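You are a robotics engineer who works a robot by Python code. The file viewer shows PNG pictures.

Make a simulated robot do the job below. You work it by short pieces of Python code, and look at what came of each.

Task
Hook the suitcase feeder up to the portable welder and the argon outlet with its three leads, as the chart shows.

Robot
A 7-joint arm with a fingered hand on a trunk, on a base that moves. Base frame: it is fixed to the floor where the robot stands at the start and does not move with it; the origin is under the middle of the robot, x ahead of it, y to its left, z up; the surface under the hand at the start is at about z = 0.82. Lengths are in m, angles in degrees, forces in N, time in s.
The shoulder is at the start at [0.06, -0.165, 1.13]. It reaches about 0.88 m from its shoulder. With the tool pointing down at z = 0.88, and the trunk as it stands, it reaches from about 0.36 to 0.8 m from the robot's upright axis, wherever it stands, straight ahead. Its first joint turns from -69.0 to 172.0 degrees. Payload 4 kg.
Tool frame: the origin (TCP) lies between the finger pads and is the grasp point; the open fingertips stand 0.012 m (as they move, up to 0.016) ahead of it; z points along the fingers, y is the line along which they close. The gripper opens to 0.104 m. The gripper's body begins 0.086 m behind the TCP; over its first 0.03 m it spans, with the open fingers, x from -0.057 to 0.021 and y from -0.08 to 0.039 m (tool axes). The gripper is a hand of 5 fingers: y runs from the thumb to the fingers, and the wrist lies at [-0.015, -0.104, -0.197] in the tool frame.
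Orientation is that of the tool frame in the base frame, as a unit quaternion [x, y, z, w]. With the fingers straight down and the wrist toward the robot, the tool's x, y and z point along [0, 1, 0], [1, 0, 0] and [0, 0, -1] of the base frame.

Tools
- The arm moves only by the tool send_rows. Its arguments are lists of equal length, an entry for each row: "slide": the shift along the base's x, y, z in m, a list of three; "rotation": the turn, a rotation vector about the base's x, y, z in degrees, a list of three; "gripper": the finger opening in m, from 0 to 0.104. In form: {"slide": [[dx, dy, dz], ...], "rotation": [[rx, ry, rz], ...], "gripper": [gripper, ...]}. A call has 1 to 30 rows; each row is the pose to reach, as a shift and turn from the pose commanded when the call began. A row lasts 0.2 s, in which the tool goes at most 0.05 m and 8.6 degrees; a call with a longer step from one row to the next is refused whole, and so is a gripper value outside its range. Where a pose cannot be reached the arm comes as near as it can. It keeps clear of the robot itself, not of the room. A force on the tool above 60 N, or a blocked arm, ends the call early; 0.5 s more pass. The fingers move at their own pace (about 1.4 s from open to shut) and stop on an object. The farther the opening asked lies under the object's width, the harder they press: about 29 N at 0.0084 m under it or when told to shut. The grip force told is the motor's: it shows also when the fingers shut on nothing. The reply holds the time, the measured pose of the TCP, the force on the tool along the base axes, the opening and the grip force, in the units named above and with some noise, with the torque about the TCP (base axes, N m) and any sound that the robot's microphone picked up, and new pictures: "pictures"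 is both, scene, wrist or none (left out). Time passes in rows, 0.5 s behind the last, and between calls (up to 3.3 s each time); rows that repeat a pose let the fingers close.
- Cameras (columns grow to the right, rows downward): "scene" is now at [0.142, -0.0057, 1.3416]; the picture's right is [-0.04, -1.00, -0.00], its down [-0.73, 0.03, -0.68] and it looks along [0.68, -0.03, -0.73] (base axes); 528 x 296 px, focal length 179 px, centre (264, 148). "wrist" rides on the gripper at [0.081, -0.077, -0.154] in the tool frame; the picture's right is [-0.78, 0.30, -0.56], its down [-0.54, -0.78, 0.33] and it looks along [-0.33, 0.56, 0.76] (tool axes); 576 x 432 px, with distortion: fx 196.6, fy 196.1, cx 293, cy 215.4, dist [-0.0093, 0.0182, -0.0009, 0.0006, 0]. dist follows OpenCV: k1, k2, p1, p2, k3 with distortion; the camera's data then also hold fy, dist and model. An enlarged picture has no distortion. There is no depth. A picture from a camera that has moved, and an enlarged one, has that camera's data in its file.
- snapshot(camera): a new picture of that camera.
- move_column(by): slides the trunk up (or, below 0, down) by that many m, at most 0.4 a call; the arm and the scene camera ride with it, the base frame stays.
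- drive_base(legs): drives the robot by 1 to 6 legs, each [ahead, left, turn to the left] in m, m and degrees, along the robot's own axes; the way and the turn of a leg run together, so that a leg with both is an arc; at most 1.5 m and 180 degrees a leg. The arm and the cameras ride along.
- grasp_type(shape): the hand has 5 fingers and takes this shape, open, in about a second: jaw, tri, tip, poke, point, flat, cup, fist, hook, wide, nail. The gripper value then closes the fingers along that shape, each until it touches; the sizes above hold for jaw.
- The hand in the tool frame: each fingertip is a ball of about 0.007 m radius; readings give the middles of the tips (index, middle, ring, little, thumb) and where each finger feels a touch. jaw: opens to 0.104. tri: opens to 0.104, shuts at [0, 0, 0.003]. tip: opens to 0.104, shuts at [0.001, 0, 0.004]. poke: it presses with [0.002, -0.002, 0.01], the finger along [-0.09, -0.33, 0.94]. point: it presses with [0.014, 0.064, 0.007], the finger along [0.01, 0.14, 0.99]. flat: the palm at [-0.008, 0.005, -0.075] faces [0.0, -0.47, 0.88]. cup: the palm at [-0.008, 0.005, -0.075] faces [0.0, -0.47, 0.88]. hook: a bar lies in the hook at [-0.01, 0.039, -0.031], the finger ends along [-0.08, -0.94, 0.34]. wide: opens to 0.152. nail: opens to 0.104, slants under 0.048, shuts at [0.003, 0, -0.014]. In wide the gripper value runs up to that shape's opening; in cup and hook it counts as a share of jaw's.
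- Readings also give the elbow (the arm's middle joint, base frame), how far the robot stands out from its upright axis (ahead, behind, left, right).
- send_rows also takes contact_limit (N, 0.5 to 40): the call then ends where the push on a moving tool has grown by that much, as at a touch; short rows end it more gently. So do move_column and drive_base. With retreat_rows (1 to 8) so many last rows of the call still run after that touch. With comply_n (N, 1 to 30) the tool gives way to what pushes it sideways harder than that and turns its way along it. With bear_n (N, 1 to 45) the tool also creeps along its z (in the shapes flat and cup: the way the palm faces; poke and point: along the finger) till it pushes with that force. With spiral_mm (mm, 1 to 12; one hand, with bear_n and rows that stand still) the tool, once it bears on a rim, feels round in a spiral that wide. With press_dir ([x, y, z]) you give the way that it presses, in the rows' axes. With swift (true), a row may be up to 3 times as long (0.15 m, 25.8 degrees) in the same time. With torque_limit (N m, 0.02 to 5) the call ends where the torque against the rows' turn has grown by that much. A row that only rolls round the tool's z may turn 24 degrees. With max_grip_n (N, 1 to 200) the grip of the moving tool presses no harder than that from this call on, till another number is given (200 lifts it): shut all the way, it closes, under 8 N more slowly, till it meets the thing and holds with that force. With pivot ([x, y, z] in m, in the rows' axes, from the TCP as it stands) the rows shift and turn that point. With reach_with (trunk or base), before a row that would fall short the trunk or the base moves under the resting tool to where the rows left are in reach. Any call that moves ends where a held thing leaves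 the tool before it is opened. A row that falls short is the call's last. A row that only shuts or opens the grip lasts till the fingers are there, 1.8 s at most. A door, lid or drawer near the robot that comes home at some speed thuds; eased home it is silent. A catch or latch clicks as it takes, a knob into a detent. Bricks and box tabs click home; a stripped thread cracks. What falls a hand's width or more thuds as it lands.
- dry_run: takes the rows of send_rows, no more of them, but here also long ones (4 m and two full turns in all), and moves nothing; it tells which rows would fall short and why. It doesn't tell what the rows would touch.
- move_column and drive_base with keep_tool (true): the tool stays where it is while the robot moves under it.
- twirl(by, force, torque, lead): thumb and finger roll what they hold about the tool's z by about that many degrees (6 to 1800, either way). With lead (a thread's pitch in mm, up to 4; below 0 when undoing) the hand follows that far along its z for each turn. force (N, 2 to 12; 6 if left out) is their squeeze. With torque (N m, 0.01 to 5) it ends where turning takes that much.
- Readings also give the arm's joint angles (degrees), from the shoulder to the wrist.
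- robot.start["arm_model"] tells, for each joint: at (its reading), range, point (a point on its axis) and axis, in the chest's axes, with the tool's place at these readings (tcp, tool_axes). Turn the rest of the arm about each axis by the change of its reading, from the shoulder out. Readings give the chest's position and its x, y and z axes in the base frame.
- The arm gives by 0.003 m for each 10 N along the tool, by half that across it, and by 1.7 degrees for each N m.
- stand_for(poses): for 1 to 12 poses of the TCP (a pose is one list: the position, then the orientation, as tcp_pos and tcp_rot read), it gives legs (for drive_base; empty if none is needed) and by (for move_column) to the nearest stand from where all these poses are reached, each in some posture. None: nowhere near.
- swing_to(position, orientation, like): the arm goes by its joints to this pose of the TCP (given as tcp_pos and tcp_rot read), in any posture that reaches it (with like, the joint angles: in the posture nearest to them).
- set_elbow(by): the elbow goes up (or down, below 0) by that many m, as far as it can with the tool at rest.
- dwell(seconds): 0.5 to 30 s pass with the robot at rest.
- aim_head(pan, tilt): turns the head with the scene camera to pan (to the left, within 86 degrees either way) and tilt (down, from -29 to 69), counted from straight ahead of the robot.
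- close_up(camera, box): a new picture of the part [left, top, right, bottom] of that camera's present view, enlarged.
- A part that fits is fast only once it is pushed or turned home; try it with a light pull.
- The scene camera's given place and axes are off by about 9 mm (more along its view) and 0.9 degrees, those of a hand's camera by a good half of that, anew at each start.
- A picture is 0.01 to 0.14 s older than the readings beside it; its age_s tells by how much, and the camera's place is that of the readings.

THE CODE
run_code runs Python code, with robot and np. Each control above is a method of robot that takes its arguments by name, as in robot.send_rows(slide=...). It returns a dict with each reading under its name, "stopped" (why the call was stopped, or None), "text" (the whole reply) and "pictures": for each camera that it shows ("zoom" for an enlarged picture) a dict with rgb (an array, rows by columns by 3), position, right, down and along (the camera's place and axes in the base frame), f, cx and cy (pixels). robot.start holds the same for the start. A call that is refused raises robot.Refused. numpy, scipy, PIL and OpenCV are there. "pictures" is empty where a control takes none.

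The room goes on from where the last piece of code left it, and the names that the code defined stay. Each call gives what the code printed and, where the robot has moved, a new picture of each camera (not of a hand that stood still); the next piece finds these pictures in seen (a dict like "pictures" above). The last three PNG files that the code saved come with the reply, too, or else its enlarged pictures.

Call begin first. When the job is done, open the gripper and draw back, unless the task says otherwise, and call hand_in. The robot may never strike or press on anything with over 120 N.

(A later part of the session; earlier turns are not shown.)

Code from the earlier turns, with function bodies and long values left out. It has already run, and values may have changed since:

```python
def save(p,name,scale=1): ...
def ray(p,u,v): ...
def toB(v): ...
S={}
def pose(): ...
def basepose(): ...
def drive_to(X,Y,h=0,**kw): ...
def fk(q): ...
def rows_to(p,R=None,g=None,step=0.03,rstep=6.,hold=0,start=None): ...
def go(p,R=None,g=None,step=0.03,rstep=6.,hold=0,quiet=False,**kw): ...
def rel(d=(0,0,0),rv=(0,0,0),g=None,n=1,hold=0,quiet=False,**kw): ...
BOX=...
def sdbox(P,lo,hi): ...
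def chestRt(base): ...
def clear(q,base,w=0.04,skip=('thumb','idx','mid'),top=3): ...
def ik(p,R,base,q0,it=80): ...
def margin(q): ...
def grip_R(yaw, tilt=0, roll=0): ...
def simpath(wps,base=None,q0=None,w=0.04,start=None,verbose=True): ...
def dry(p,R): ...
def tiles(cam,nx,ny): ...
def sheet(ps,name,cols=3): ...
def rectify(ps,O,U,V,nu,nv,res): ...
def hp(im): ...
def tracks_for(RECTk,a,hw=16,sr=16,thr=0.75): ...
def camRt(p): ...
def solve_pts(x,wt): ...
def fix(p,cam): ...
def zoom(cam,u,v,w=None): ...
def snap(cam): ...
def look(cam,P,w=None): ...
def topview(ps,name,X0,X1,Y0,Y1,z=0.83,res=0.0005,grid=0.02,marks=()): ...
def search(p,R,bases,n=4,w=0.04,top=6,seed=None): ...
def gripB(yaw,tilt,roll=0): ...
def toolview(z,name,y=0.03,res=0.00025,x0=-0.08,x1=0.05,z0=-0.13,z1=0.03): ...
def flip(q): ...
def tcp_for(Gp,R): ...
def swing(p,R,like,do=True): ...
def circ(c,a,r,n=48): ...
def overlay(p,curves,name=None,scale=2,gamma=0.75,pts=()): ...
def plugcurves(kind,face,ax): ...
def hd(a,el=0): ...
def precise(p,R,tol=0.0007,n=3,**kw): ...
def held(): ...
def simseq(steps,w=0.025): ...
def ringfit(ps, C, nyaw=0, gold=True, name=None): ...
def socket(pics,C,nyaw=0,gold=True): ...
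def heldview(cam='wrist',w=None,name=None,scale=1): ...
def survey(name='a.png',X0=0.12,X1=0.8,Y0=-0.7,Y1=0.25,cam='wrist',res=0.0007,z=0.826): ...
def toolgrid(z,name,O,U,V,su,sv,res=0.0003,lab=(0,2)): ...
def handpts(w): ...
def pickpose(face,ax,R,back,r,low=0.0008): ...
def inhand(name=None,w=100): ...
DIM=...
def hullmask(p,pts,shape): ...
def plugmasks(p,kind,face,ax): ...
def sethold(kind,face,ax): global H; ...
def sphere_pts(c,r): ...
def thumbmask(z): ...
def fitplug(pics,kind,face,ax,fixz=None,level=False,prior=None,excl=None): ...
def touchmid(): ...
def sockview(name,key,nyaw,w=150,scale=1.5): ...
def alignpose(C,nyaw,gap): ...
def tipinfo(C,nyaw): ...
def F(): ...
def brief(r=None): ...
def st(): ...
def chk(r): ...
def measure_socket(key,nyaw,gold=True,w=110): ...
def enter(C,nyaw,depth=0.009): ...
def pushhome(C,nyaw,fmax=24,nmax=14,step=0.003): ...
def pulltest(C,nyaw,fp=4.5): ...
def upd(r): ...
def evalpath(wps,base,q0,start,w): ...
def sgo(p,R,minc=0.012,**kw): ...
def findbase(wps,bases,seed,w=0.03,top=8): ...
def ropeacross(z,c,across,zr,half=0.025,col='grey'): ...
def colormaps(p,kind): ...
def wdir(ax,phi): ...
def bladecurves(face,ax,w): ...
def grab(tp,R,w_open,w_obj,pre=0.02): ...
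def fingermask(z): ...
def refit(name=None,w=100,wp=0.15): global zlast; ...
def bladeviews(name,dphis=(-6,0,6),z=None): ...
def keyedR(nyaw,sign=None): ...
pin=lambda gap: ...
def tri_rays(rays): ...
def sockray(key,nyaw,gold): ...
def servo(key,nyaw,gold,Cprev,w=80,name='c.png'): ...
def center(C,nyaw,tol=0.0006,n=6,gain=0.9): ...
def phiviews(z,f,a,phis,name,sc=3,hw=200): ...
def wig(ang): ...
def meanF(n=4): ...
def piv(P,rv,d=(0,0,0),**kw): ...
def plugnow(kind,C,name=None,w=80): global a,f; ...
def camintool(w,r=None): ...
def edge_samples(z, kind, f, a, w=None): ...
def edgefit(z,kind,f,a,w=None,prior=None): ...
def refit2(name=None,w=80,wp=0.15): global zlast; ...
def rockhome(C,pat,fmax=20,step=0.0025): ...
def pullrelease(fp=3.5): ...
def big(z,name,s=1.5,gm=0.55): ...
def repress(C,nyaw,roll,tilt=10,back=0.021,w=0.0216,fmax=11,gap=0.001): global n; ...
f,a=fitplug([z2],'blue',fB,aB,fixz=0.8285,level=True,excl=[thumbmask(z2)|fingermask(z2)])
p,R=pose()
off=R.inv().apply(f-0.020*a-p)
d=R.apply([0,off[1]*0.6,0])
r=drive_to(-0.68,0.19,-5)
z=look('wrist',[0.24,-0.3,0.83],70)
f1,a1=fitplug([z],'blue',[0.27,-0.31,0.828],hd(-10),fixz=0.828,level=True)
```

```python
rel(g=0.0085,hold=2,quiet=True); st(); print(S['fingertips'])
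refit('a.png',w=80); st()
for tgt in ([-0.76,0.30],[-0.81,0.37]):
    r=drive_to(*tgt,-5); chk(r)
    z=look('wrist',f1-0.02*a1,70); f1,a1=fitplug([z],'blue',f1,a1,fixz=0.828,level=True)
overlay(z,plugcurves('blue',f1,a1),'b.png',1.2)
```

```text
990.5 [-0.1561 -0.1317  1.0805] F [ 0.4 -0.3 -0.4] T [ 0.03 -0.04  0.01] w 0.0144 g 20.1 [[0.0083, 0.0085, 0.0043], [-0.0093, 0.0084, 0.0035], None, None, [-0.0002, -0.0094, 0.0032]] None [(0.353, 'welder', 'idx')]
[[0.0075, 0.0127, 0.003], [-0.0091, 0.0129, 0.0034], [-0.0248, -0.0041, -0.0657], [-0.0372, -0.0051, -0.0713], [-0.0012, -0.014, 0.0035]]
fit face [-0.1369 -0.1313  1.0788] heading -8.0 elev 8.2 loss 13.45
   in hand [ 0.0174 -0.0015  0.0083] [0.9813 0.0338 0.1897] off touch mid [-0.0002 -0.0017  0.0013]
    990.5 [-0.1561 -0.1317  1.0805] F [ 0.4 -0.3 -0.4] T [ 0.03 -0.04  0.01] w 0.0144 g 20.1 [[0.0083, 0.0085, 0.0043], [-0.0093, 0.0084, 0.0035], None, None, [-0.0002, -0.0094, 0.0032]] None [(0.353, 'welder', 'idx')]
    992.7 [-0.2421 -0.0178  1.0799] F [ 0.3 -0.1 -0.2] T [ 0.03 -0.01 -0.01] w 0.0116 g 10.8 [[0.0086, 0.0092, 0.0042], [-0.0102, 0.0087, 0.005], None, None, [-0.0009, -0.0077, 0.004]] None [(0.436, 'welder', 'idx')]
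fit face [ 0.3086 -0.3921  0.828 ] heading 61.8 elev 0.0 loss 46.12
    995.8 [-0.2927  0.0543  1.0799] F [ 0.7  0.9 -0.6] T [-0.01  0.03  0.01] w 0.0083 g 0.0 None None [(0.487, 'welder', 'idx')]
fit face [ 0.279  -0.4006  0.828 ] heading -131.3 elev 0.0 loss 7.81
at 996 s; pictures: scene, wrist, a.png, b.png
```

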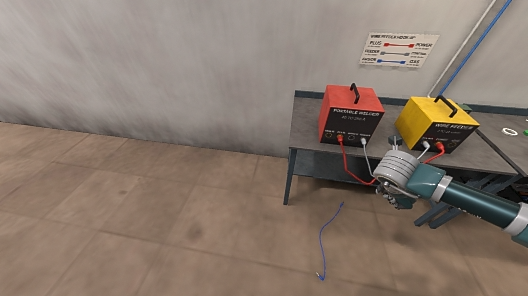

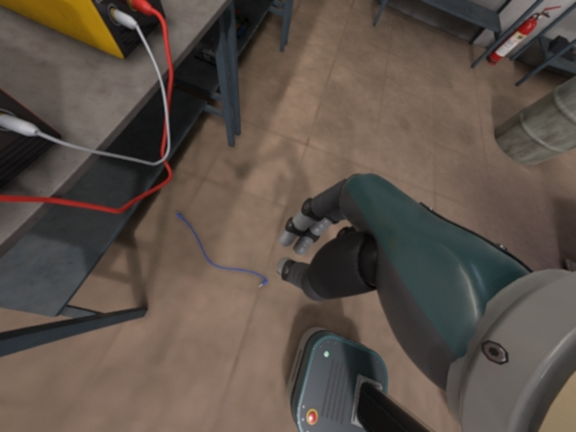

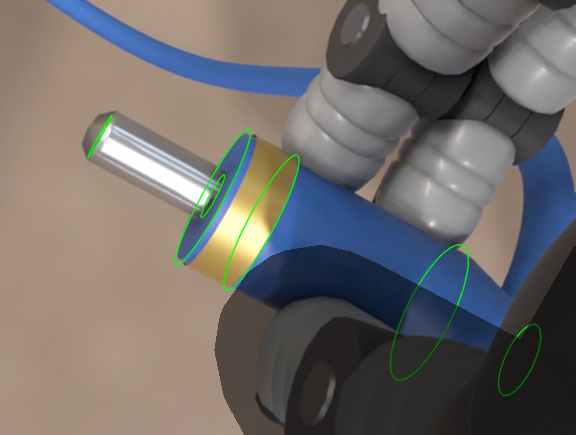

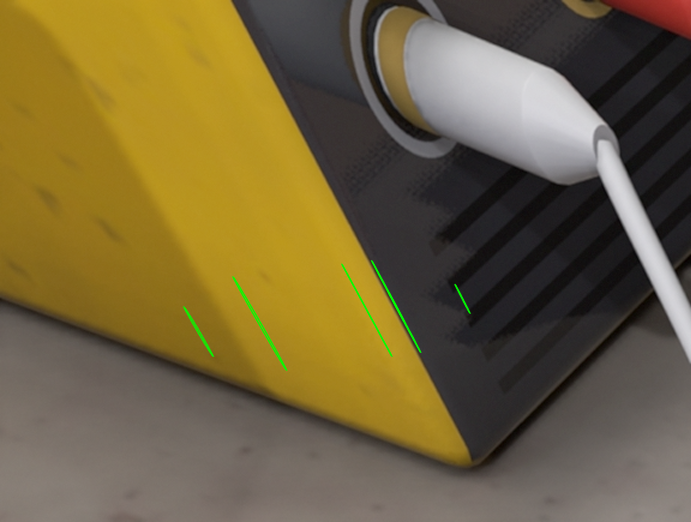

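```python
rel(g=0.034,hold=1,quiet=True)
print(basepose(),S['head pan, tilt'])
upd(robot.aim_head(pan=-15,tilt=55))
t=[fix(p,'scene') for p in tiles('scene',3,2)]
topview(t,'a.png',-0.55,0.45,-0.6,0.4,z=0.005,res=0.0011,grid=0.1)
z=look('scene',[0.2,-0.25,0.87],200); save(z,'b.png')
```

```text
(np.float64(-0.8093157195379207), np.float64(0.37356181029224306), np.float64(-4.741601232261722), np.float64(1.389)) [14.9, 45.0]
at 998 s; pictures: scene, wrist, a.png, b.png
```

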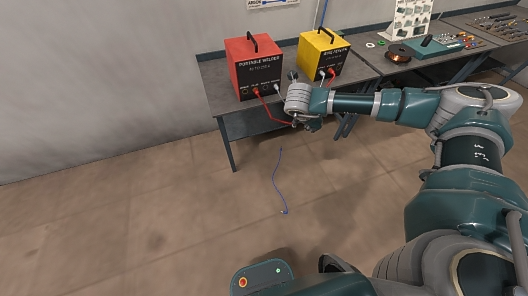

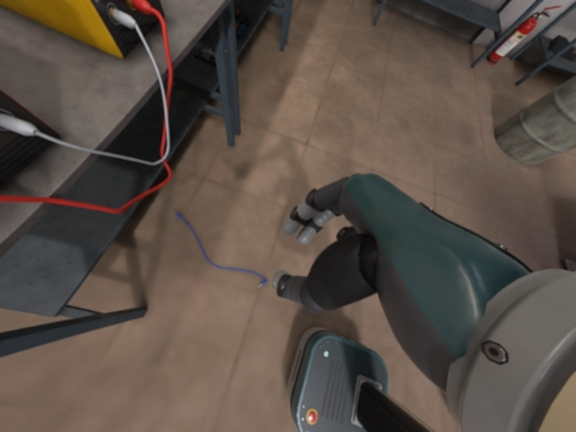

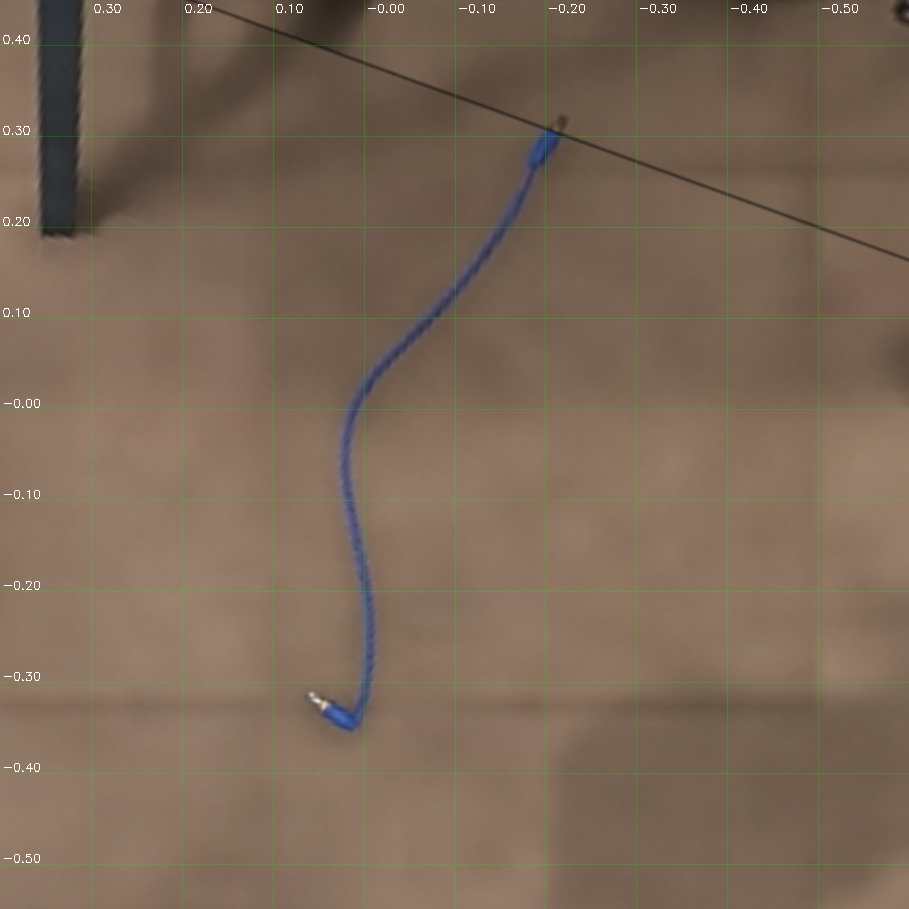

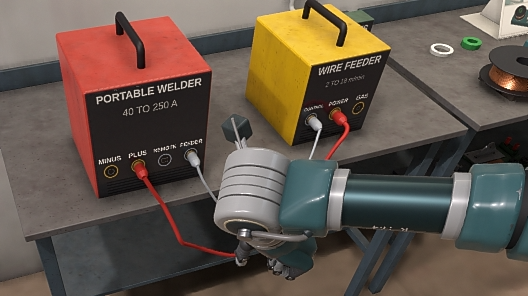

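```python
sgo([-0.32,0.05,1.0],grip_R(0,0,5))
upd(robot.aim_head(pan=-35,tilt=35))
zs=[look('scene',P,95) for P in ([0.35,-0.75,0.82],[0.35,-1.05,0.82],[0.65,-0.95,0.82])]
topview(zs,'a.png',0.05,0.85,-1.3,-0.5,z=0.819,res=0.0009,grid=0.05); save(zs[0],'b.png')
```

```text
999.5 [-0.3203  0.0488  1.0005] F [ 0.5 -0.2  0. ] T [ 0.01 -0.03  0.02] w 0.0331 g 0.0 None None [(0.433, 'welder', 'cam')]
at 1001 s; pictures: scene, wrist, a.png, b.png
```

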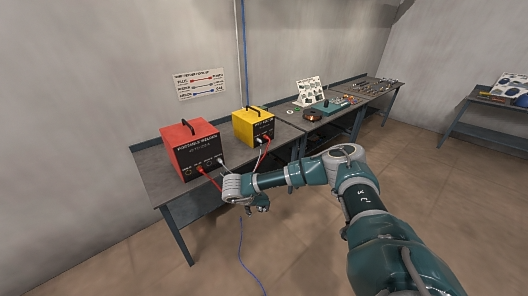

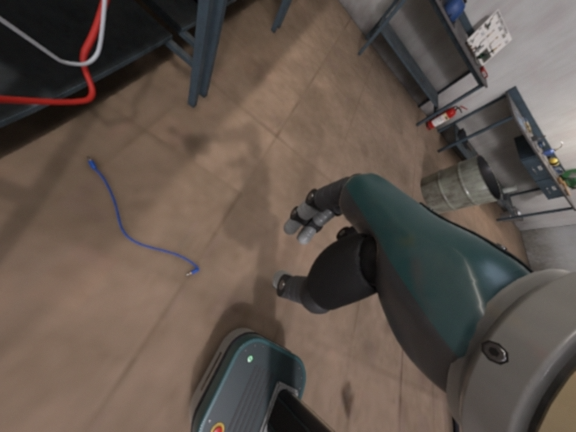

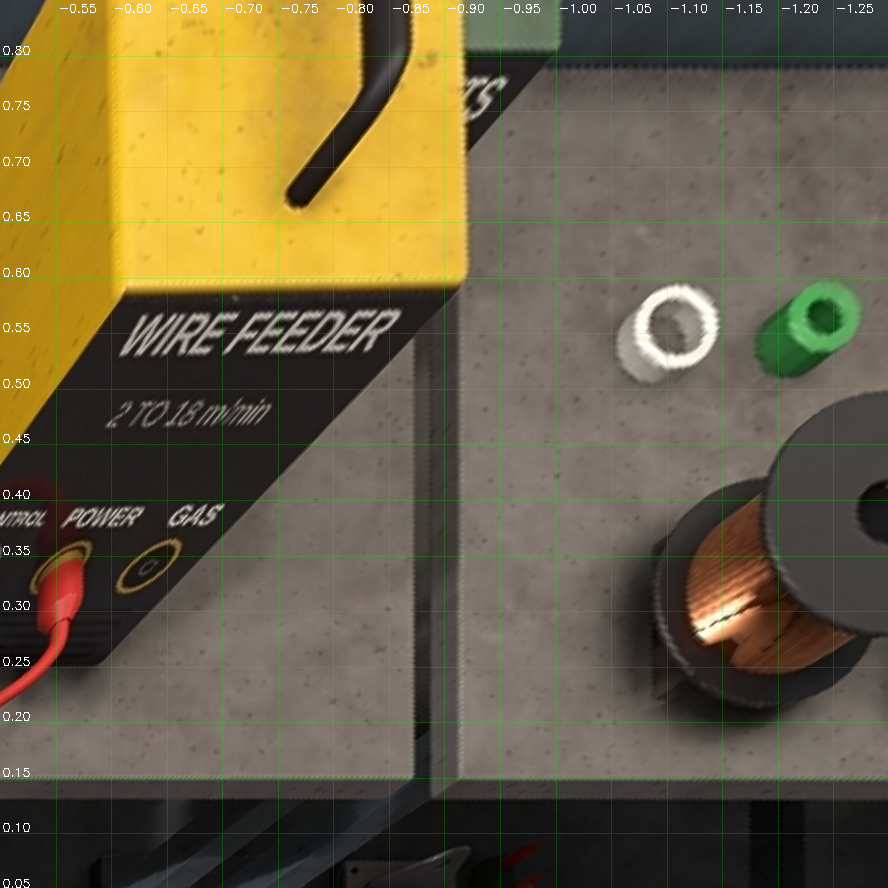

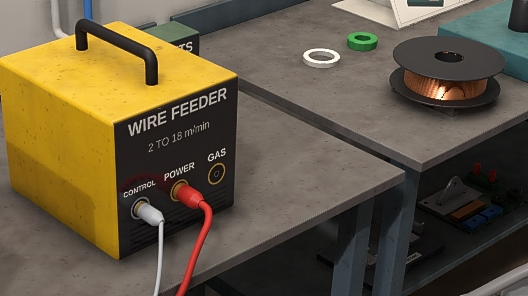

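```python
BOX['floor']=([-3,-3,-1],[3,3,0.0]); BOX['shelf']=([0.35,-0.87,0.0],[0.8,0.375,0.35]); BOX['leg']=([0.17,0.30,0],[0.24,0.375,0.8]); BOX['cables']=([0.09,-0.5,0.55],[0.16,0.1,0.9])
Rf=grip_R(0,0,0)
wps=[([-0.03,0.02,0.25],Rf),([-0.03,0.02,0.012],Rf),([-0.12,0.05,0.45],Rf)]
bases=[[X,Y,h,z] for (X,Y) in ((-0.36,0.56),(-0.3,0.6),(-0.42,0.56)) for h in (-55,-45) for z in (0.52,0.58,0.64)]
sv=BOX.pop('floor'); findbase(wps,bases,S['joint angles'],w=0.02,top=8); print(S['trunk travel left (down, up)'],basepose())
```

```text
20 [-0.3, 0.6, -55, 0.58] (0.092, 'cables', 'cam') [  84.   29. -105.   87. -132.   78.  -76.] [ 105.   47.  -97.  110. -116.   95.  -84.]
19 [-0.3, 0.6, -55, 0.64] (0.092, 'cables', 'cam') [  79.   27. -107.   82. -136.   73.  -74.] [ 100.   47. -101.  111. -122.   90.  -79.]
18 [-0.3, 0.6, -45, 0.64] (0.092, 'cables', 'cam') [  79.   41. -108.   89. -137.   74.  -69.] [ 100.   61. -101.  118. -123.   93.  -79.]
18 [-0.36, 0.56, -45, 0.64] (0.092, 'cables', 'cam') [  79.   30. -107.   84. -135.   78.  -67.] [  99.   49. -100.  115. -121.   97.  -71.]
17 [-0.3, 0.6, -45, 0.58] (0.092, 'cables', 'cam') [  85.   43. -106.   94. -133.   79.  -73.] [ 106.   61.  -97.  116. -117.   98.  -83.]
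16 [-0.36, 0.56, -55, 0.58] (0.092, 'cables', 'cam') [  84.   19. -104.   81. -131.   82.  -73.] [ 103.   35.  -95.  107. -115.   99.  -77.]
15 [-0.3, 0.6, -55, 0.52] (0.092, 'cables', 'cam') [  89.   31. -102.   90. -128.   83.  -79.] [ 109.   46.  -93.  107. -111.  100.  -88.]
14 [-0.42, 0.56, -45, 0.58] (0.092, 'cables', 'cam') [  83.   23. -103.   75. -129.   82.  -73.] [ 103.   39.  -95.  103. -115.  101.  -76.]
[-0.884, 0.026] (np.float64(-0.8089631616816174), np.float64(0.3736373282236153), np.float64(-4.741601232261722), np.float64(1.389))
at 1001 s; pictures: none, as the robot has not moved
```

```python
r=upd(robot.drive_base(legs=[[0,0.22,0],[0,0,-43]])); chk(r); print(basepose())
r=drive_to(-0.36,0.60,-48); chk(r); print(basepose())
r=upd(robot.grasp_type(shape='tip')); rel(g=0.026,hold=1,quiet=True)
sgo([-0.14,0.02,1.0],grip_R(-5,0,0))
simseq([('base',[*basepose()[:3],0.62])])
r=upd(robot.move_column(by=-0.39)); chk(r)
r=upd(robot.move_column(by=float(0.62-basepose()[3]))); chk(r); print(basepose())
upd(robot.aim_head(pan=-10,tilt=45))
sgo([-0.03,0.02,0.075],grip_R(-5,0,0),hold=1); upd(robot.dwell(seconds=0.5))
z=look('wrist',[-0.03,0.02,0.004],150); p,R=pose()
topview([z],'a.png',-0.09,0.03,-0.03,0.07,z=0.004,res=0.00018,grid=0.01,marks=[p])
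```

```text
1004.2 [-0.6561  0.0193  1.0002] F [-0.7  0.2 -0.2] T [ 0.04 -0.09  0.02] w 0.0331 g 0.0 None None [(0.676, 'cables', 'cam')]
(np.float64(-0.7968560055671874), np.float64(0.5902948385269067), np.float64(-47.493697036919855), np.float64(1.3904))
    1007.3 [-0.2133  0.0303  0.9993] F [0.5 0.1 1.4] T [-0.03  0.04 -0.01] w 0.0331 g 0.0 None None [(0.295, 'cables', 'thumb')]
(np.float64(-0.35399014729029243), np.float64(0.6013407234017975), np.float64(-47.29121542367669), np.float64(1.3885))
    1012.6 [-0.1385  0.0185  1.0006] F [-0.1  1.7 -0.6] T [-0.01 -0.04  0.04] w 0.0256 g 0.1 None None [(0.235, 'cables', 'idx')]
base [ -0.3536   0.6014 -47.304    0.62  ] tcp [-0.1376  0.0207  0.2351] err 0.0000 margin 999 worst (0.115, 'cables', 'cam') q [  79.   45. -108.   96. -138.   78.  -66.]
    1017.6 [-0.1386  0.0196  0.6128] F [0.  0.1 0.1] T [0.04 0.01 0.02] w 0.0256 g 0.0 None None [(0.118, 'cables', 'cam')]
    1022.5 [-0.1393  0.0213  0.2306] F [ 0.6  0.2 -0.7] T [ 0.03 -0.01  0.  ] w 0.0256 g 0.1 None None [(0.181, 'cables', 'cam')]
(np.float64(-0.35468348234818864), np.float64(0.6031209724005311), np.float64(-47.304026321338185), np.float64(0.6204))
    1026.1 [-0.0305  0.0177  0.0729] F [-0.4 -0.  -0.2] T [-0.01 -0.01 -0.04] w 0.0256 g 0.1 None None [(0.211, 'leg', 'cam')]
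at 1027 s; pictures: scene, wrist, a.png
```

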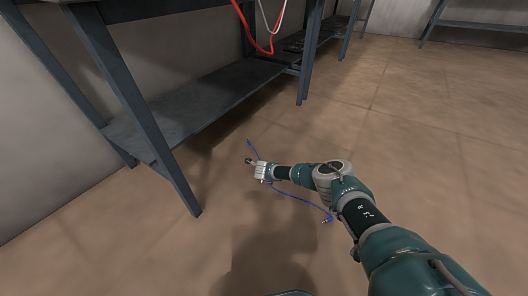

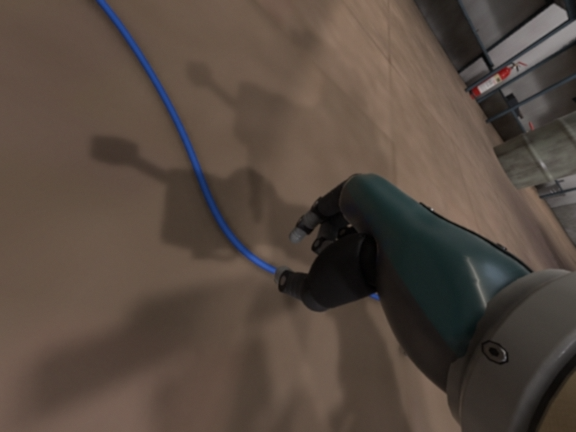

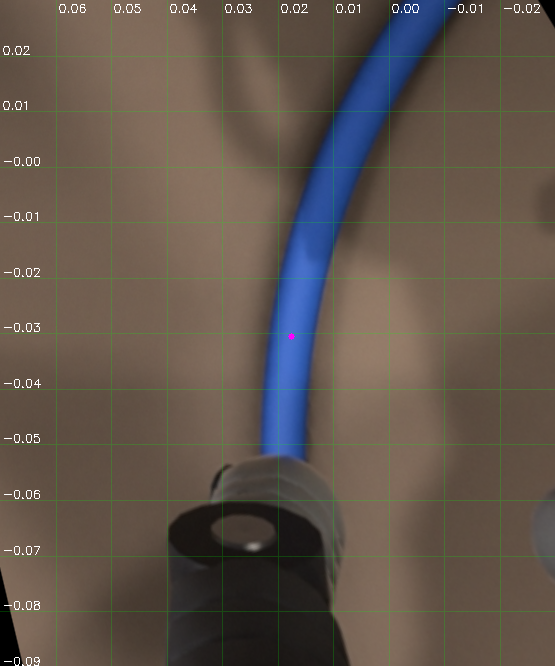

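```python
def pinch(xy,R,zs,fpress=6):
    precise(np.array([xy[0],xy[1],zs+0.019]),R,step=0.012,contact_limit=4,tol=0.001,n=2)
    for i in range(12):
        r=rel([0,0,-0.002],n=1,hold=2,quiet=True); print(pose()[0],F().round(1),S.get('touch'))
        if F()[2]>fpress: break
    rel(g=0.009,hold=1,quiet=True,max_grip_n=15); st()
    rel(g=0.002,hold=3,quiet=True,max_grip_n=15); st(); print(S['fingertips'])
pinch([-0.030,0.0177],grip_R(-7,0,0),0.0)
z=look('wrist',pose()[0],70); save(z,'a.png')
```

```text
t 1031.0 | p [-0.0319  0.0178  0.0184] x [ 0.993 -0.12  -0.   ] z [-0.    -0.002 -1.   ] | q [  55    4 -107   22 -136   49  -75] base [ -0.355   0.603 -47.304   0.62 ]
  F [-0.5  0.5  0.4] T [0. 0. 0.] w 0.0256 g 0.1
[-0.0301  0.0182  0.0163] [ 0.1 -0.2 -0.3] None
[-0.0305  0.0182  0.0148] [-0.3 -0.1 -0. ] None
[-0.0302  0.019   0.0133] [-0.   0.2  0. ] None
[-0.0304  0.0185  0.0129] [-0.8  0.1  3.8] [[0.0026, 0.0207, 0.0119], None, None, None, [0.0037, -0.0241, 0.0116]]
[-0.028   0.0182  0.0108] [-0.9  2.4  9.1] [[0.0035, 0.0181, 0.012], None, None, None, [0.0022, -0.0227, 0.0123]]
    1036.1 [-0.0278  0.0197  0.0124] F [-0.7  2.2  9.9] T [0.3  0.01 0.07] w 0.0136 g 14.6 [None, None, None, None, [0.0033, -0.0165, 0.0119]] None [(0.208, 'leg', 'cam')]
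    1037.3 [-0.027   0.0196  0.0108] F [-0.8  5.5  9.6] T [ 0.15 -0.02  0.  ] w 0.0099 g 15.0 [None, None, None, None, [0.0013, -0.0153, 0.0109]] None [(0.21, 'leg', 'cam')]
[[0.0028, 0.0057, 0.0014], [-0.0076, -0.0025, -0.0587], [-0.0249, -0.0046, -0.0656], [-0.0372, -0.0056, -0.0711], [-0.0007, -0.0118, 0.0016]]
at 1037 s; pictures: scene, wrist, a.png
```

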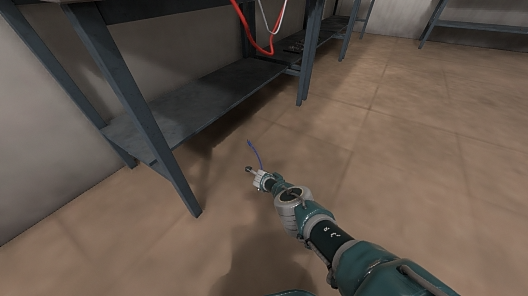

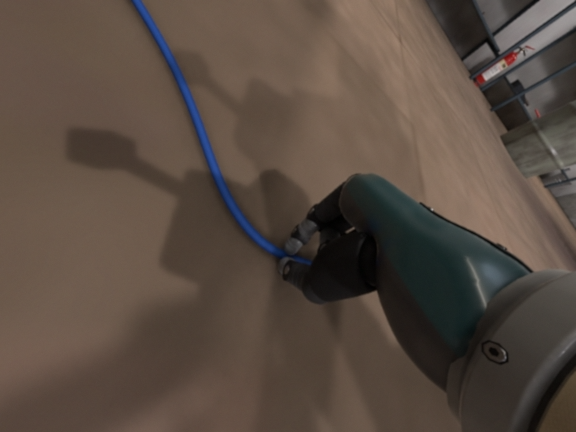

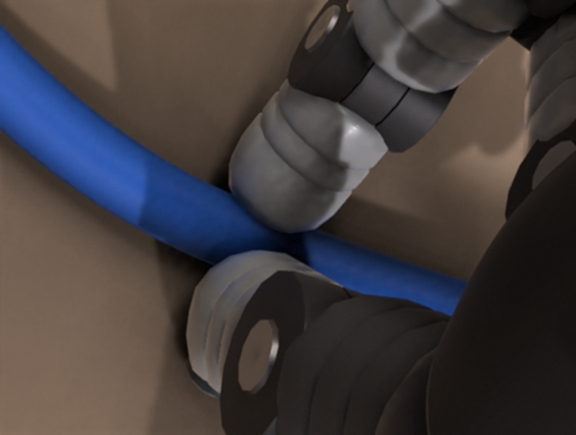

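```python
for i in range(6):
    r=rel([0,0,0.003],n=1,hold=1,quiet=True)
    if F()[2]<0.8: break
rel([0,0,0.015],n=3,hold=1,quiet=True); st(); print(S['fingertips'][0],S['fingertips'][4],S['joint angles'])
z=look('wrist',pose()[0],60); save(z,'a.png')
if S['width']>0.006:
    sgo([-0.06,0.02,0.22],grip_R(0,0,0),step=0.015); print(S['fingertips'][0],S['fingertips'][4])
    sgo([-0.12,0.04,0.33],grip_R(10,0,0),step=0.012); print(S['fingertips'][0],S['fingertips'][4])
    r=upd(robot.move_column(by=0.12,contact_limit=10)); chk(r); print(S['fingertips'][0],S['fingertips'][4])
    for i in range(2):
        upd(robot.dwell(seconds=4)); print(S['mean force'],S['width'],S['grasp_force'],S['fingertips'][0],S['fingertips'][4])
    z=look('wrist',pose()[0],60); save(z,'b.png')
```

```text
1039.8 [-0.0307  0.0197  0.0287] F [0.2 0.1 0. ] T [-0.02 -0.   -0.02] w 0.0078 g 15.0 None None [(0.209, 'leg', 'cam')]
[0.0024, 0.0061, 0.0022] [-0.0009, -0.0107, 0.0024] [57.5, 6.8, -110.1, 29.8, -135.3, 52.4, -71.5]
    1043.4 [-0.0592  0.0179  0.223 ] F [-0.3  0.4  0.1] T [ 0.   -0.05  0.01] w 0.0078 g 15.0 None None [(0.148, 'cables', 'cam')]
[0.002, 0.006, 0.0029] [-0.0009, -0.0107, 0.0024]
    1046.1 [-0.1181  0.0421  0.3292] F [-0.6 -0.7 -0.5] T [ 0.02  0.02 -0.02] w 0.0078 g 14.9 None None [(0.134, 'cables', 'cam')]
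[0.002, 0.006, 0.0029] [-0.0009, -0.0107, 0.0024]
    1054.4 [-0.1188  0.041   0.4475] F [-1.5 -0.2 -1.3] T [-0.01  0.03  0.  ] w 0.0078 g 14.6 None None [(0.124, 'cables', 'cam')]
[0.002, 0.006, 0.0029] [-0.0009, -0.0107, 0.0024]
[-0.02, 0.04, -0.78] 0.0078 15.2 [0.002, 0.006, 0.0029] [-0.0009, -0.0107, 0.0024]
[0.02, 0.13, -1.02] 0.0078 15.2 [0.002, 0.006, 0.0029] [-0.0009, -0.0107, 0.0024]
at 1064 s; pictures: scene, wrist, a.png, b.png
```

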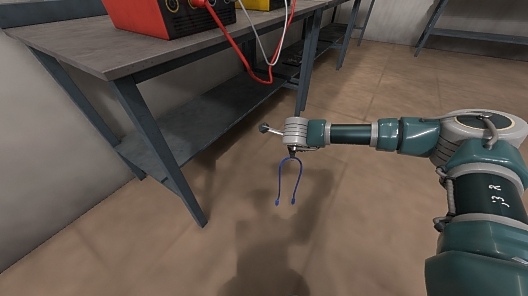

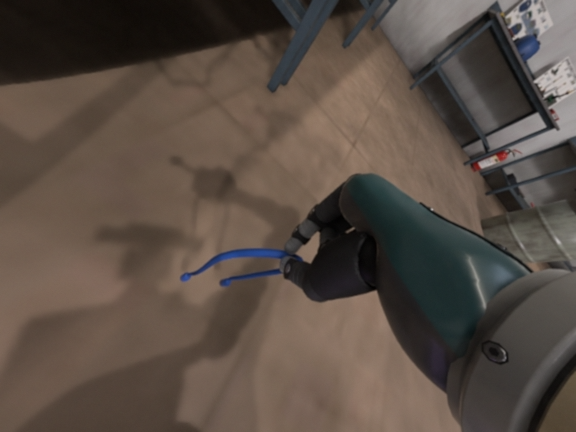

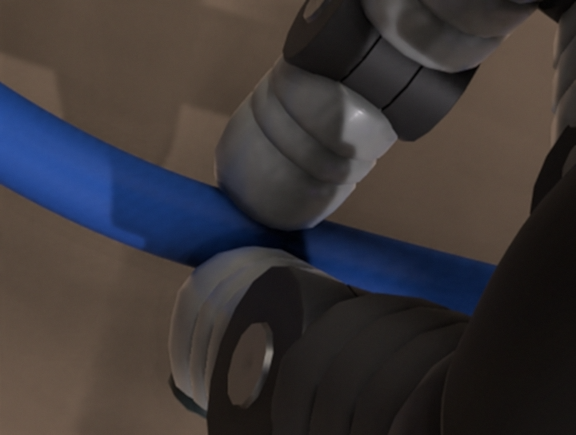

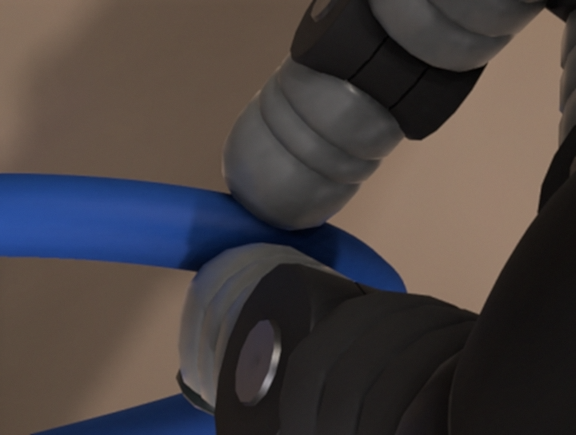

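```python
BOX['spool']=([0.21,-1.31,0.819],[0.43,-1.08,0.90])
r=upd(robot.move_column(by=0.35)); chk(r); print(S['fingertips'][0],S['fingertips'][4])
r=upd(robot.move_column(by=float(1.39-basepose()[3]))); chk(r); print(S['fingertips'][0],S['fingertips'][4],basepose(),S['joint angles'])
for yaw in (90,70):
    Rl=grip_R(yaw,0,0)
    wps=[([0.15,-0.72,1.29],Rl),([0.43,-0.72,1.29],Rl),([0.43,-0.72,1.23],Rl),([0.10,-0.72,0.845],Rl)]
    bases=[[X,Y,h,z] for X in (-0.35,-0.28) for Y in (-0.55,-0.42,-0.3) for h in (-15,0) for z in (1.33,1.4)]
    findbase(wps,bases,[100,50,-100,110,-115,70,-110],w=0.02,top=4)
```

```text
1073.2 [-0.1187  0.0413  0.7983] F [-0.4 -0.7 -0.8] T [-0.04  0.03 -0.01] w 0.0077 g 15.9 None None [(0.14, 'cables', 'cam')]
[0.002, 0.006, 0.0029] [-0.0009, -0.0107, 0.0024]
    1077.9 [-0.1189  0.0392  1.0996] F [-0.2  0.1 -0.4] T [ 0.02 -0.03  0.01] w 0.0077 g 15.0 None None [(0.275, 'cables', 'idx')]
[0.002, 0.006, 0.0029] [-0.0009, -0.0107, 0.0024] (np.float64(-0.3558227754406759), np.float64(0.5997001521407964), np.float64(-47.304026321338185), np.float64(1.3899)) [91.5, 49.3, -107.8, 106.5, -132.0, 77.5, -79.9]
at 1078 s; pictures: scene, wrist
```

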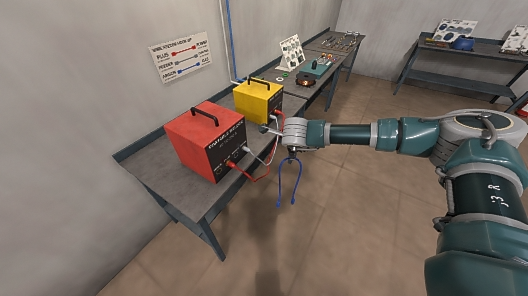

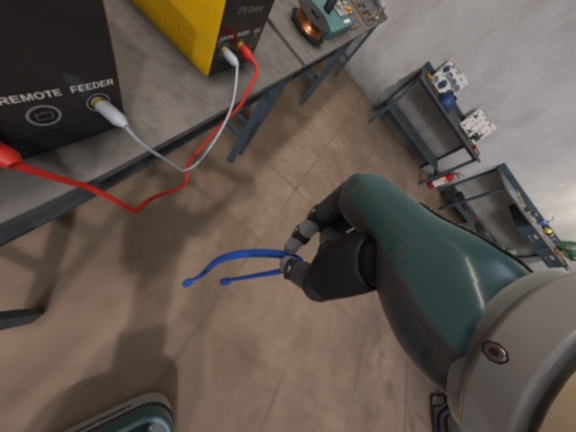

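```python
b0=basepose(); Rl=grip_R(70,0,0)
seq=[('base',[-0.55,0.3,-47.3,1.39]),('go',[-0.31,-0.28,1.20],grip_R(22.7,0,0)),('go',[-0.30,-0.30,1.29],grip_R(22.7,0,0)),('base',[-0.7,-0.45,-47.3,1.39]),('base',[-0.7,-0.45,0,1.39])]
q=simseq(seq)
for X in (-0.2,-0.25):
  for Yb in (-0.45,-0.35):
    b=[X,Yb,0,1.39]; print(b); q1,e=ik([0.43,-0.72,1.29],Rl,b,q); print(q1.round(0),round(e,4))
    q2=simpath([([0.43,-0.72,1.23],Rl),([0.33,-0.72,1.11],Rl),([0.25,-0.72,1.02],Rl)],base=b,q0=q1,w=0.02,start=(np.array([0.43,-0.72,1.29]),Rl))
```

```text
base [ -0.55   0.3  -47.3    1.39] tcp [-0.3138 -0.2588  1.1038] err 0.0000 margin 999 worst (0.274, 'cables', 'idx') q [  92.   49. -108.  106. -132.   78.  -80.]
[-0.31 -0.28  1.2 ] err 0.0000 margin 34 worst (0.442, 'cables', 'idx') q [ 101.   54. -104.  106. -121.   74. -102.] [(0.478, 'cables', 'idx'), (0.532, 'welder', 'cam')]
[-0.3  -0.3   1.29] err 0.0000 margin 36 worst (0.49, 'cables', 'idx') q [ 109.   52.  -99.   98. -112.   79. -112.] [(0.531, 'cables', 'idx'), (0.566, 'welder', 'idx')]
base [ -0.7   -0.45 -47.3    1.39] tcp [-0.45 -1.05  1.29] err 0.0000 margin 999 worst (0.531, 'cables', 'idx') q [ 109.   52.  -99.   98. -112.   79. -112.]
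base [-0.7  -0.45  0.    1.39] tcp [-0.0895 -0.6732  1.29  ] err 0.0000 margin 999 worst (0.398, 'feeder', 'idx') q [ 109.   52.  -99.   98. -112.   79. -112.]
[-0.2, -0.45, 0, 1.39]
[ 108.   54. -100.   92. -111.   75. -120.] 0.0
[ 0.43 -0.72  1.23] err 0.0000 margin 41 worst (0.218, 'feeder', 'thumb') q [ 103.   55. -102.   94. -116.   70. -115.] [(0.218, 'feeder', 'thumb'), (0.247, 'outlet', 'idx')]
[ 0.33 -0.72  1.11] err 0.0000 margin 29 worst (0.136, 'feeder', 'thumb') q [  93.   67. -109.  115. -134.   65.  -98.] [(0.136, 'feeder', 'thumb'), (0.197, 'outlet', 'idx')]
[ 0.25 -0.72  1.02] err 0.0000 margin 10 worst (0.111, 'feeder', 'thumbb') q [  81.   71. -115.  123. -154.   63.  -83.] [(0.111, 'feeder', 'thumbb'), (0.163, 'fhandle', 'cam')]
[-0.2, -0.35, 0, 1.39]
[ 108.   62. -100.   85. -108.   70. -134.] 0.0
[ 0.43 -0.72  1.23] err 0.0000 margin 39 worst (0.218, 'feeder', 'thumb') q [ 103.   63. -102.   87. -111.   64. -130.] [(0.218, 'feeder', 'thumb'), (0.247, 'outlet', 'idx')]
[ 0.33 -0.72  1.11] err 0.0000 margin 35 worst (0.136, 'feeder', 'thumb') q [  93.   77. -109.  108. -129.   55. -114.] [(0.136, 'feeder', 'thumb'), (0.197, 'outlet', 'idx')]
[ 0.25 -0.72  1.02] err 0.0000 margin 15 worst (0.111, 'feeder', 'thumbb') q [  83.   83. -115.  116. -149.   48.  -98.] [(0.111, 'feeder', 'thumbb'), (0.163, 'fhandle', 'cam')]
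[-0.25, -0.45, 0, 1.39]
[ 106.   47.  -99.   79. -109.   72. -125.] 0.0
[ 0.43 -0.72  1.23] err 0.0000 margin 45 worst (0.218, 'feeder', 'thumb') q [ 101.   48. -101.   81. -113.   67. -121.] [(0.218, 'feeder', 'thumb'), (0.247, 'outlet', 'idx')]
[ 0.33 -0.72  1.11] err 0.0000 margin 34 worst (0.136, 'feeder', 'thumb') q [  92.   60. -108.  104. -130.   62. -101.] [(0.136, 'feeder', 'thumb'), (0.197, 'outlet', 'idx')]
[ 0.25 -0.72  1.02] err 0.0000 margin 15 worst (0.111, 'feeder', 'thumbb') q [  82.   66. -113.  115. -149.   60.  -86.] [(0.111, 'feeder', 'thumbb'), (0.163, 'fhandle', 'cam')]
[-0.25, -0.35, 0, 1.39]
[ 106.   53.  -99.   71. -105.   67. -139.] 0.0002
[ 0.43 -0.72  1.23] err 0.0000 margin 34 worst (0.218, 'feeder', 'thumb') q [ 101.   55. -101.   73. -108.   61. -135.] [(0.218, 'feeder', 'thumb'), (0.247, 'outlet', 'idx')]
[ 0.33 -0.72  1.11] err 0.0000 margin 39 worst (0.136, 'feeder', 'thumb') q [  92.   69. -107.   97. -125.   53. -117.] [(0.136, 'feeder', 'thumb'), (0.197, 'outlet', 'idx')]
[ 0.25 -0.72  1.02] err 0.0000 margin 21 worst (0.111, 'feeder', 'thumbb') q [  82.   76. -112.  107. -143.   47. -101.] [(0.111, 'feeder', 'thumbb'), (0.163, 'fhandle', 'cam')]
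at 1078 s; pictures: none, as the robot has not moved
```

```python
def pc():
    if S['width']<0.005 or S['grasp_force']<10: raise RuntimeError('pinch lost')
    print('   tips',S['fingertips'][0],S['fingertips'][4],np.round(basepose(),3))
r=drive_to(-0.72,0.45,-47.3,contact_limit=10); chk(r); pc()
x,y,h,_=basepose(); pl=lambda fx,fy: [x+fx*np.cos(np.radians(h))-fy*np.sin(np.radians(h)),y+fx*np.sin(np.radians(h))+fy*np.cos(np.radians(h))]
sgo([*pl(0.60,-0.28),1.20],grip_R(h+70,0,0),step=0.012,rstep=3); sgo([*pl(0.61,-0.28),1.30],grip_R(h+70,0,0),step=0.012); pc()
r=drive_to(*basepose()[:2],0,contact_limit=10); chk(r); pc()
r=drive_to(-0.72,-0.42,0,contact_limit=10); chk(r); pc()
upd(robot.aim_head(pan=-15,tilt=42))
```

```text
1090.6 [-0.4903 -0.112   1.1003] F [-0.1  0.1 -1.2] T [-0.01  0.04 -0.02] w 0.0077 g 14.4 None None [(0.598, 'cables', 'idx')]
   tips [0.002, 0.006, 0.0029] [-0.0009, -0.0107, 0.0024] [ -0.727   0.447 -47.296   1.39 ]
    1094.2 [-0.526  -0.1831  1.2004] F [ 0.2 -0.6 -0.7] T [-0.01  0.02  0.01] w 0.0077 g 15.3 None None [(0.669, 'cables', 'idx')]
    1096.7 [-0.5185 -0.1919  1.2997] F [-0.8 -0.6 -1.6] T [-0.   -0.01 -0.03] w 0.0077 g 15.0 None None [(0.713, 'cables', 'idx')]
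   tips [0.002, 0.006, 0.0029] [-0.0009, -0.0107, 0.0024] [ -0.728   0.447 -47.296   1.391]
    1104.1 [-0.1116  0.1697  1.299 ] F [ 0.1 -0.3 -0.8] T [-0.   -0.01  0.01] w 0.0077 g 15.3 None None [(0.369, 'welder', 'idx')]
   tips [0.002, 0.006, 0.0029] [-0.0009, -0.0107, 0.0024] [-0.723  0.448  0.029  1.389]
    1122.3 [-0.1005 -0.7061  1.2998] F [ 0.7 -0.1 -1.9] T [ 0.03 -0.01  0.01] w 0.0077 g 15.6 None None [(0.431, 'feeder', 'idx')]
   tips [0.002, 0.006, 0.0029] [-0.0009, -0.0107, 0.0024] [-0.714 -0.434  0.751  1.39 ]
at 1124 s; pictures: scene, wrist
```

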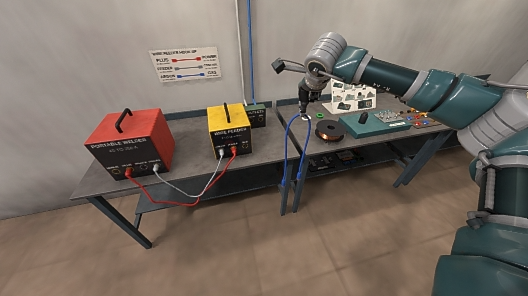

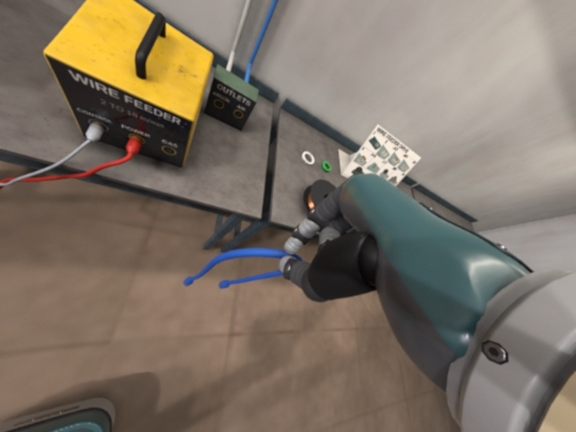

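```python
ps=snap('scene'); pw=snap('wrist')
def rb(p,u,v): o,d=ray(p,u,v); return toB(o),toB(d)
for (us,vs),(uw,vw) in (((283,187),(187,282)),((301,172),(224,285))):
    P,res=tri_rays([rb(ps,us,vs),rb(pw,uw,vw)]); print(P,P-pose()[0],np.round(res,4))
z=zoom('scene',292,165,120); save(z,'a.png')
```

```text
[-0.1002 -0.6699  0.895 ] [ 0.0003  0.0361 -0.4048] [0.0008 0.0008]
[-0.1098 -0.7373  0.995 ] [-0.0093 -0.0313 -0.3048] [0.0054 0.0054]
at 1125 s; pictures: a.png
```

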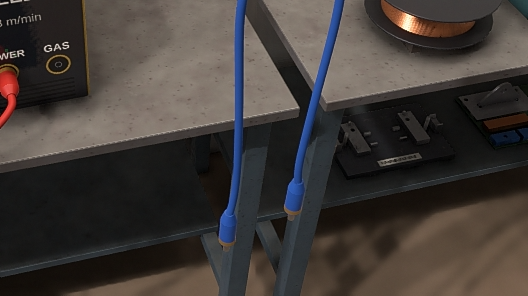

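```python
Rl=grip_R(72,0,0)
sgo([-0.10,-0.735,1.31],Rl,step=0.008); pc()
r=drive_to(-0.22,-0.43,0.7,contact_limit=10); chk(r); pc()
sgo([0.452,-0.732,1.30],Rl,step=0.006); pc(); upd(robot.dwell(seconds=2))
sgo([0.452,-0.732,1.266],Rl,step=0.006); pc()
z=look('scene',[0.44,-0.73,0.87],110); save(z,'a.png')
sgo([0.41,-0.732,1.245],Rl,step=0.006); pc()
sgo([0.375,-0.732,1.19],Rl,step=0.006); pc()
z=look('scene',[0.44,-0.73,0.87],110); save(z,'b.png')
```

```text
1126.5 [-0.0997 -0.7336  1.3087] F [-0.1 -0.2 -0.7] T [ 0.02 -0.01  0.03] w 0.0077 g 15.0 None None [(0.445, 'feeder', 'idx')]
   tips [0.002, 0.006, 0.0029] [-0.0009, -0.0107, 0.0024] [-0.714 -0.434  0.751  1.39 ]
    1136.8 [ 0.3827 -0.7312  1.3084] F [ 0.4  0.4 -1.3] T [ 0.01 -0.02  0.04] w 0.0077 g 15.4 None None [(0.297, 'feeder', 'idx')]
   tips [0.002, 0.006, 0.0029] [-0.0009, -0.0107, 0.0024] [-0.231 -0.43   0.746  1.391]
    1140.2 [ 0.4516 -0.7302  1.3013] F [-0.9  0.6 -1.1] T [ 0.01  0.01 -0.02] w 0.0077 g 14.8 None None [(0.255, 'pipes2', 'idx2')]
   tips [0.002, 0.006, 0.0029] [-0.0009, -0.0107, 0.0024] [-0.231 -0.43   0.746  1.391]
    1144.3 [ 0.4536 -0.7321  1.2651] F [-0.7 -1.  -0.8] T [0.   0.01 0.03] w 0.0077 g 14.9 None None [(0.253, 'pipes2', 'idx2')]
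   tips [0.002, 0.006, 0.0029] [-0.0009, -0.0107, 0.0024] [-0.231 -0.43   0.746  1.391]
    1147.8 [ 0.4089 -0.7328  1.2451] F [ 0.5  0.1 -1.2] T [-0.02  0.01 -0.01] w 0.0077 g 14.9 None None [(0.243, 'feeder', 'idx')]
   tips [0.002, 0.006, 0.0029] [-0.0009, -0.0107, 0.0024] [-0.232 -0.43   0.746  1.391]
    1150.7 [ 0.3765 -0.7332  1.1906] F [ 0.3  0.1 -1.6] T [-0.01  0.03 -0.01] w 0.0077 g 15.0 None None [(0.199, 'feeder', 'idx')]
   tips [0.002, 0.006, 0.0029] [-0.0009, -0.0107, 0.0024] [-0.233 -0.431  0.746  1.39 ]
at 1151 s; pictures: scene, wrist, a.png, b.png
```

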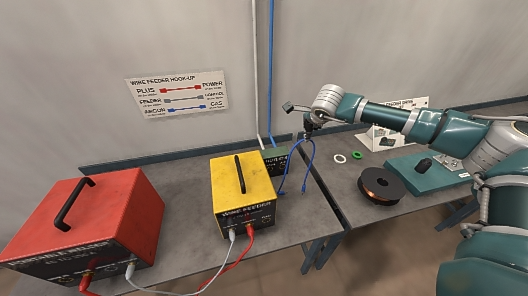

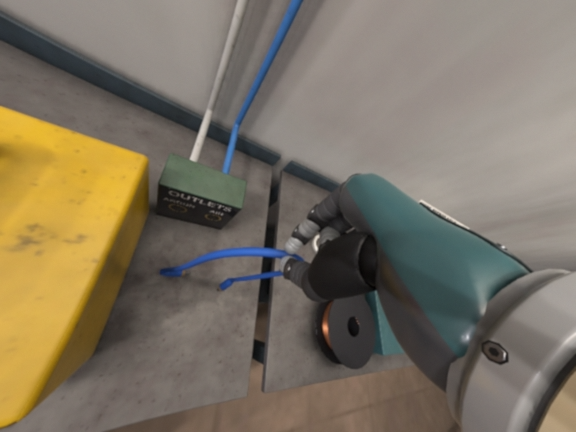

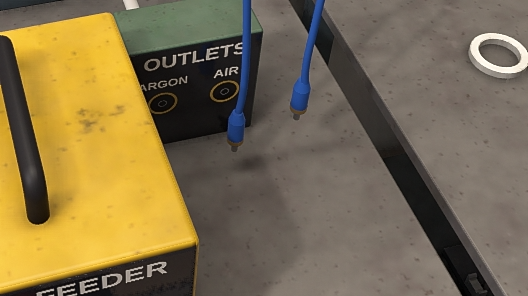

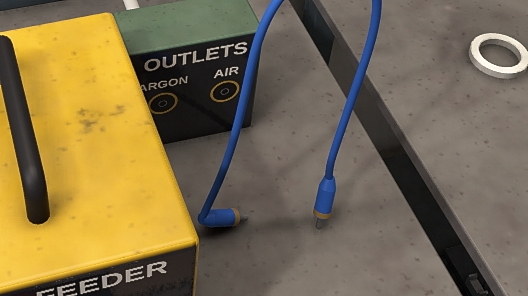

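```python
sgo([0.40,-0.735,1.262],Rl,step=0.008); sgo([0.462,-0.742,1.255],Rl,step=0.005); pc(); upd(robot.dwell(seconds=3))
sgo([0.462,-0.742,1.232],Rl,step=0.004,hold=2); pc()
z=look('scene',[0.45,-0.73,0.85],70); save(z,'a.png')
sgo([0.40,-0.742,1.222],Rl,step=0.006,hold=1); pc()
z=look('scene',[0.44,-0.73,0.85],70); save(z,'b.png')
```

```text
1153.9 [ 0.3988 -0.7349  1.2621] F [-0.1 -0.3 -1. ] T [0.   0.   0.01] w 0.0077 g 14.8 None None [(0.258, 'feeder', 'idx')]
    1157.2 [ 0.4626 -0.7418  1.2551] F [ 0.5  0.5 -1. ] T [ 0.02  0.01 -0.02] w 0.0077 g 15.3 None None [(0.245, 'pipes2', 'idx2')]
   tips [0.002, 0.006, 0.0029] [-0.0009, -0.0107, 0.0024] [-0.231 -0.431  0.746  1.388]
    1162.5 [ 0.4615 -0.7423  1.2325] F [-0.3  0.1 -0.8] T [-0.02 -0.05  0.01] w 0.0077 g 15.0 None None [(0.238, 'feeder', 'idx')]
   tips [0.002, 0.006, 0.0029] [-0.0009, -0.0107, 0.0024] [-0.231 -0.431  0.746  1.388]
    1166.5 [ 0.4002 -0.7414  1.2212] F [ 0.4  1.2 -0.5] T [ 0.01 -0.02 -0.02] w 0.0077 g 15.0 None None [(0.227, 'feeder', 'idx')]
   tips [0.002, 0.006, 0.0029] [-0.0009, -0.0107, 0.0024] [-0.233 -0.429  0.746  1.388]
at 1168 s; pictures: scene, wrist, a.png, b.png
```

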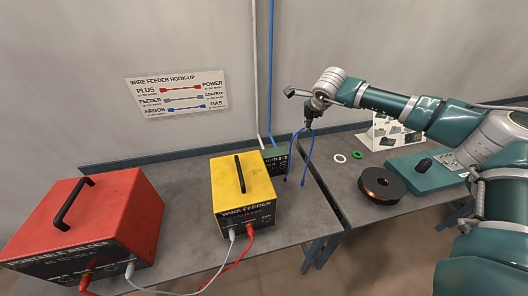

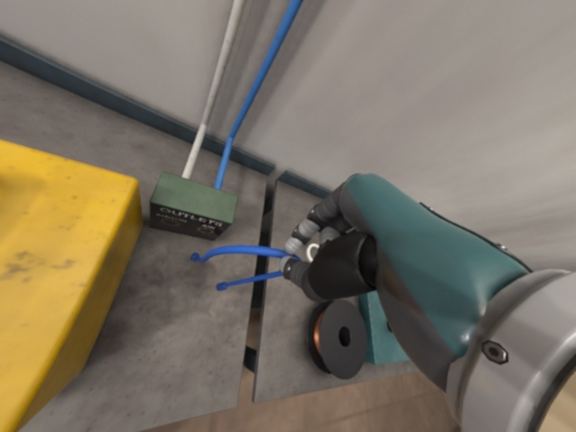

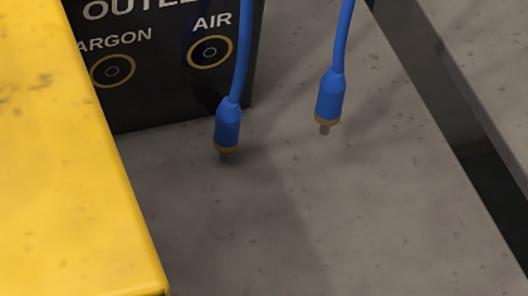

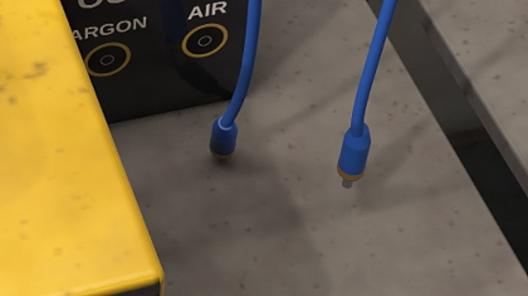

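```python
sgo([0.375,-0.742,1.185],Rl,step=0.006); sgo([0.325,-0.742,1.165],Rl,step=0.006,hold=1); pc()
z=look('scene',[0.41,-0.73,0.85],80); save(z,'a.png')
sgo([0.28,-0.742,1.11],Rl,step=0.006,hold=1); pc()
z=look('scene',[0.40,-0.73,0.85],90); save(z,'b.png')
```

```text
1174.3 [ 0.3759 -0.7412  1.1863] F [ 0.3 -0.  -0.3] T [-0.03 -0.01  0.  ] w 0.0077 g 14.7 None None [(0.201, 'feeder', 'idx')]
    1177.0 [ 0.324  -0.7428  1.1646] F [-0.1 -0.2 -0.2] T [-0.01 -0.02 -0.01] w 0.0077 g 14.5 None None [(0.189, 'feeder', 'idx')]
   tips [0.002, 0.006, 0.0029] [-0.0009, -0.0107, 0.0024] [-0.233 -0.431  0.746  1.396]
    1181.4 [ 0.2792 -0.7411  1.1078] F [-0.5 -0.   0.3] T [-0.01  0.03 -0.02] w 0.0077 g 14.8 None None [(0.157, 'feeder', 'idx')]
   tips [0.002, 0.006, 0.0029] [-0.0009, -0.0107, 0.0024] [-0.234 -0.431  0.746  1.396]
at 1183 s; pictures: scene, wrist, a.png, b.png
```

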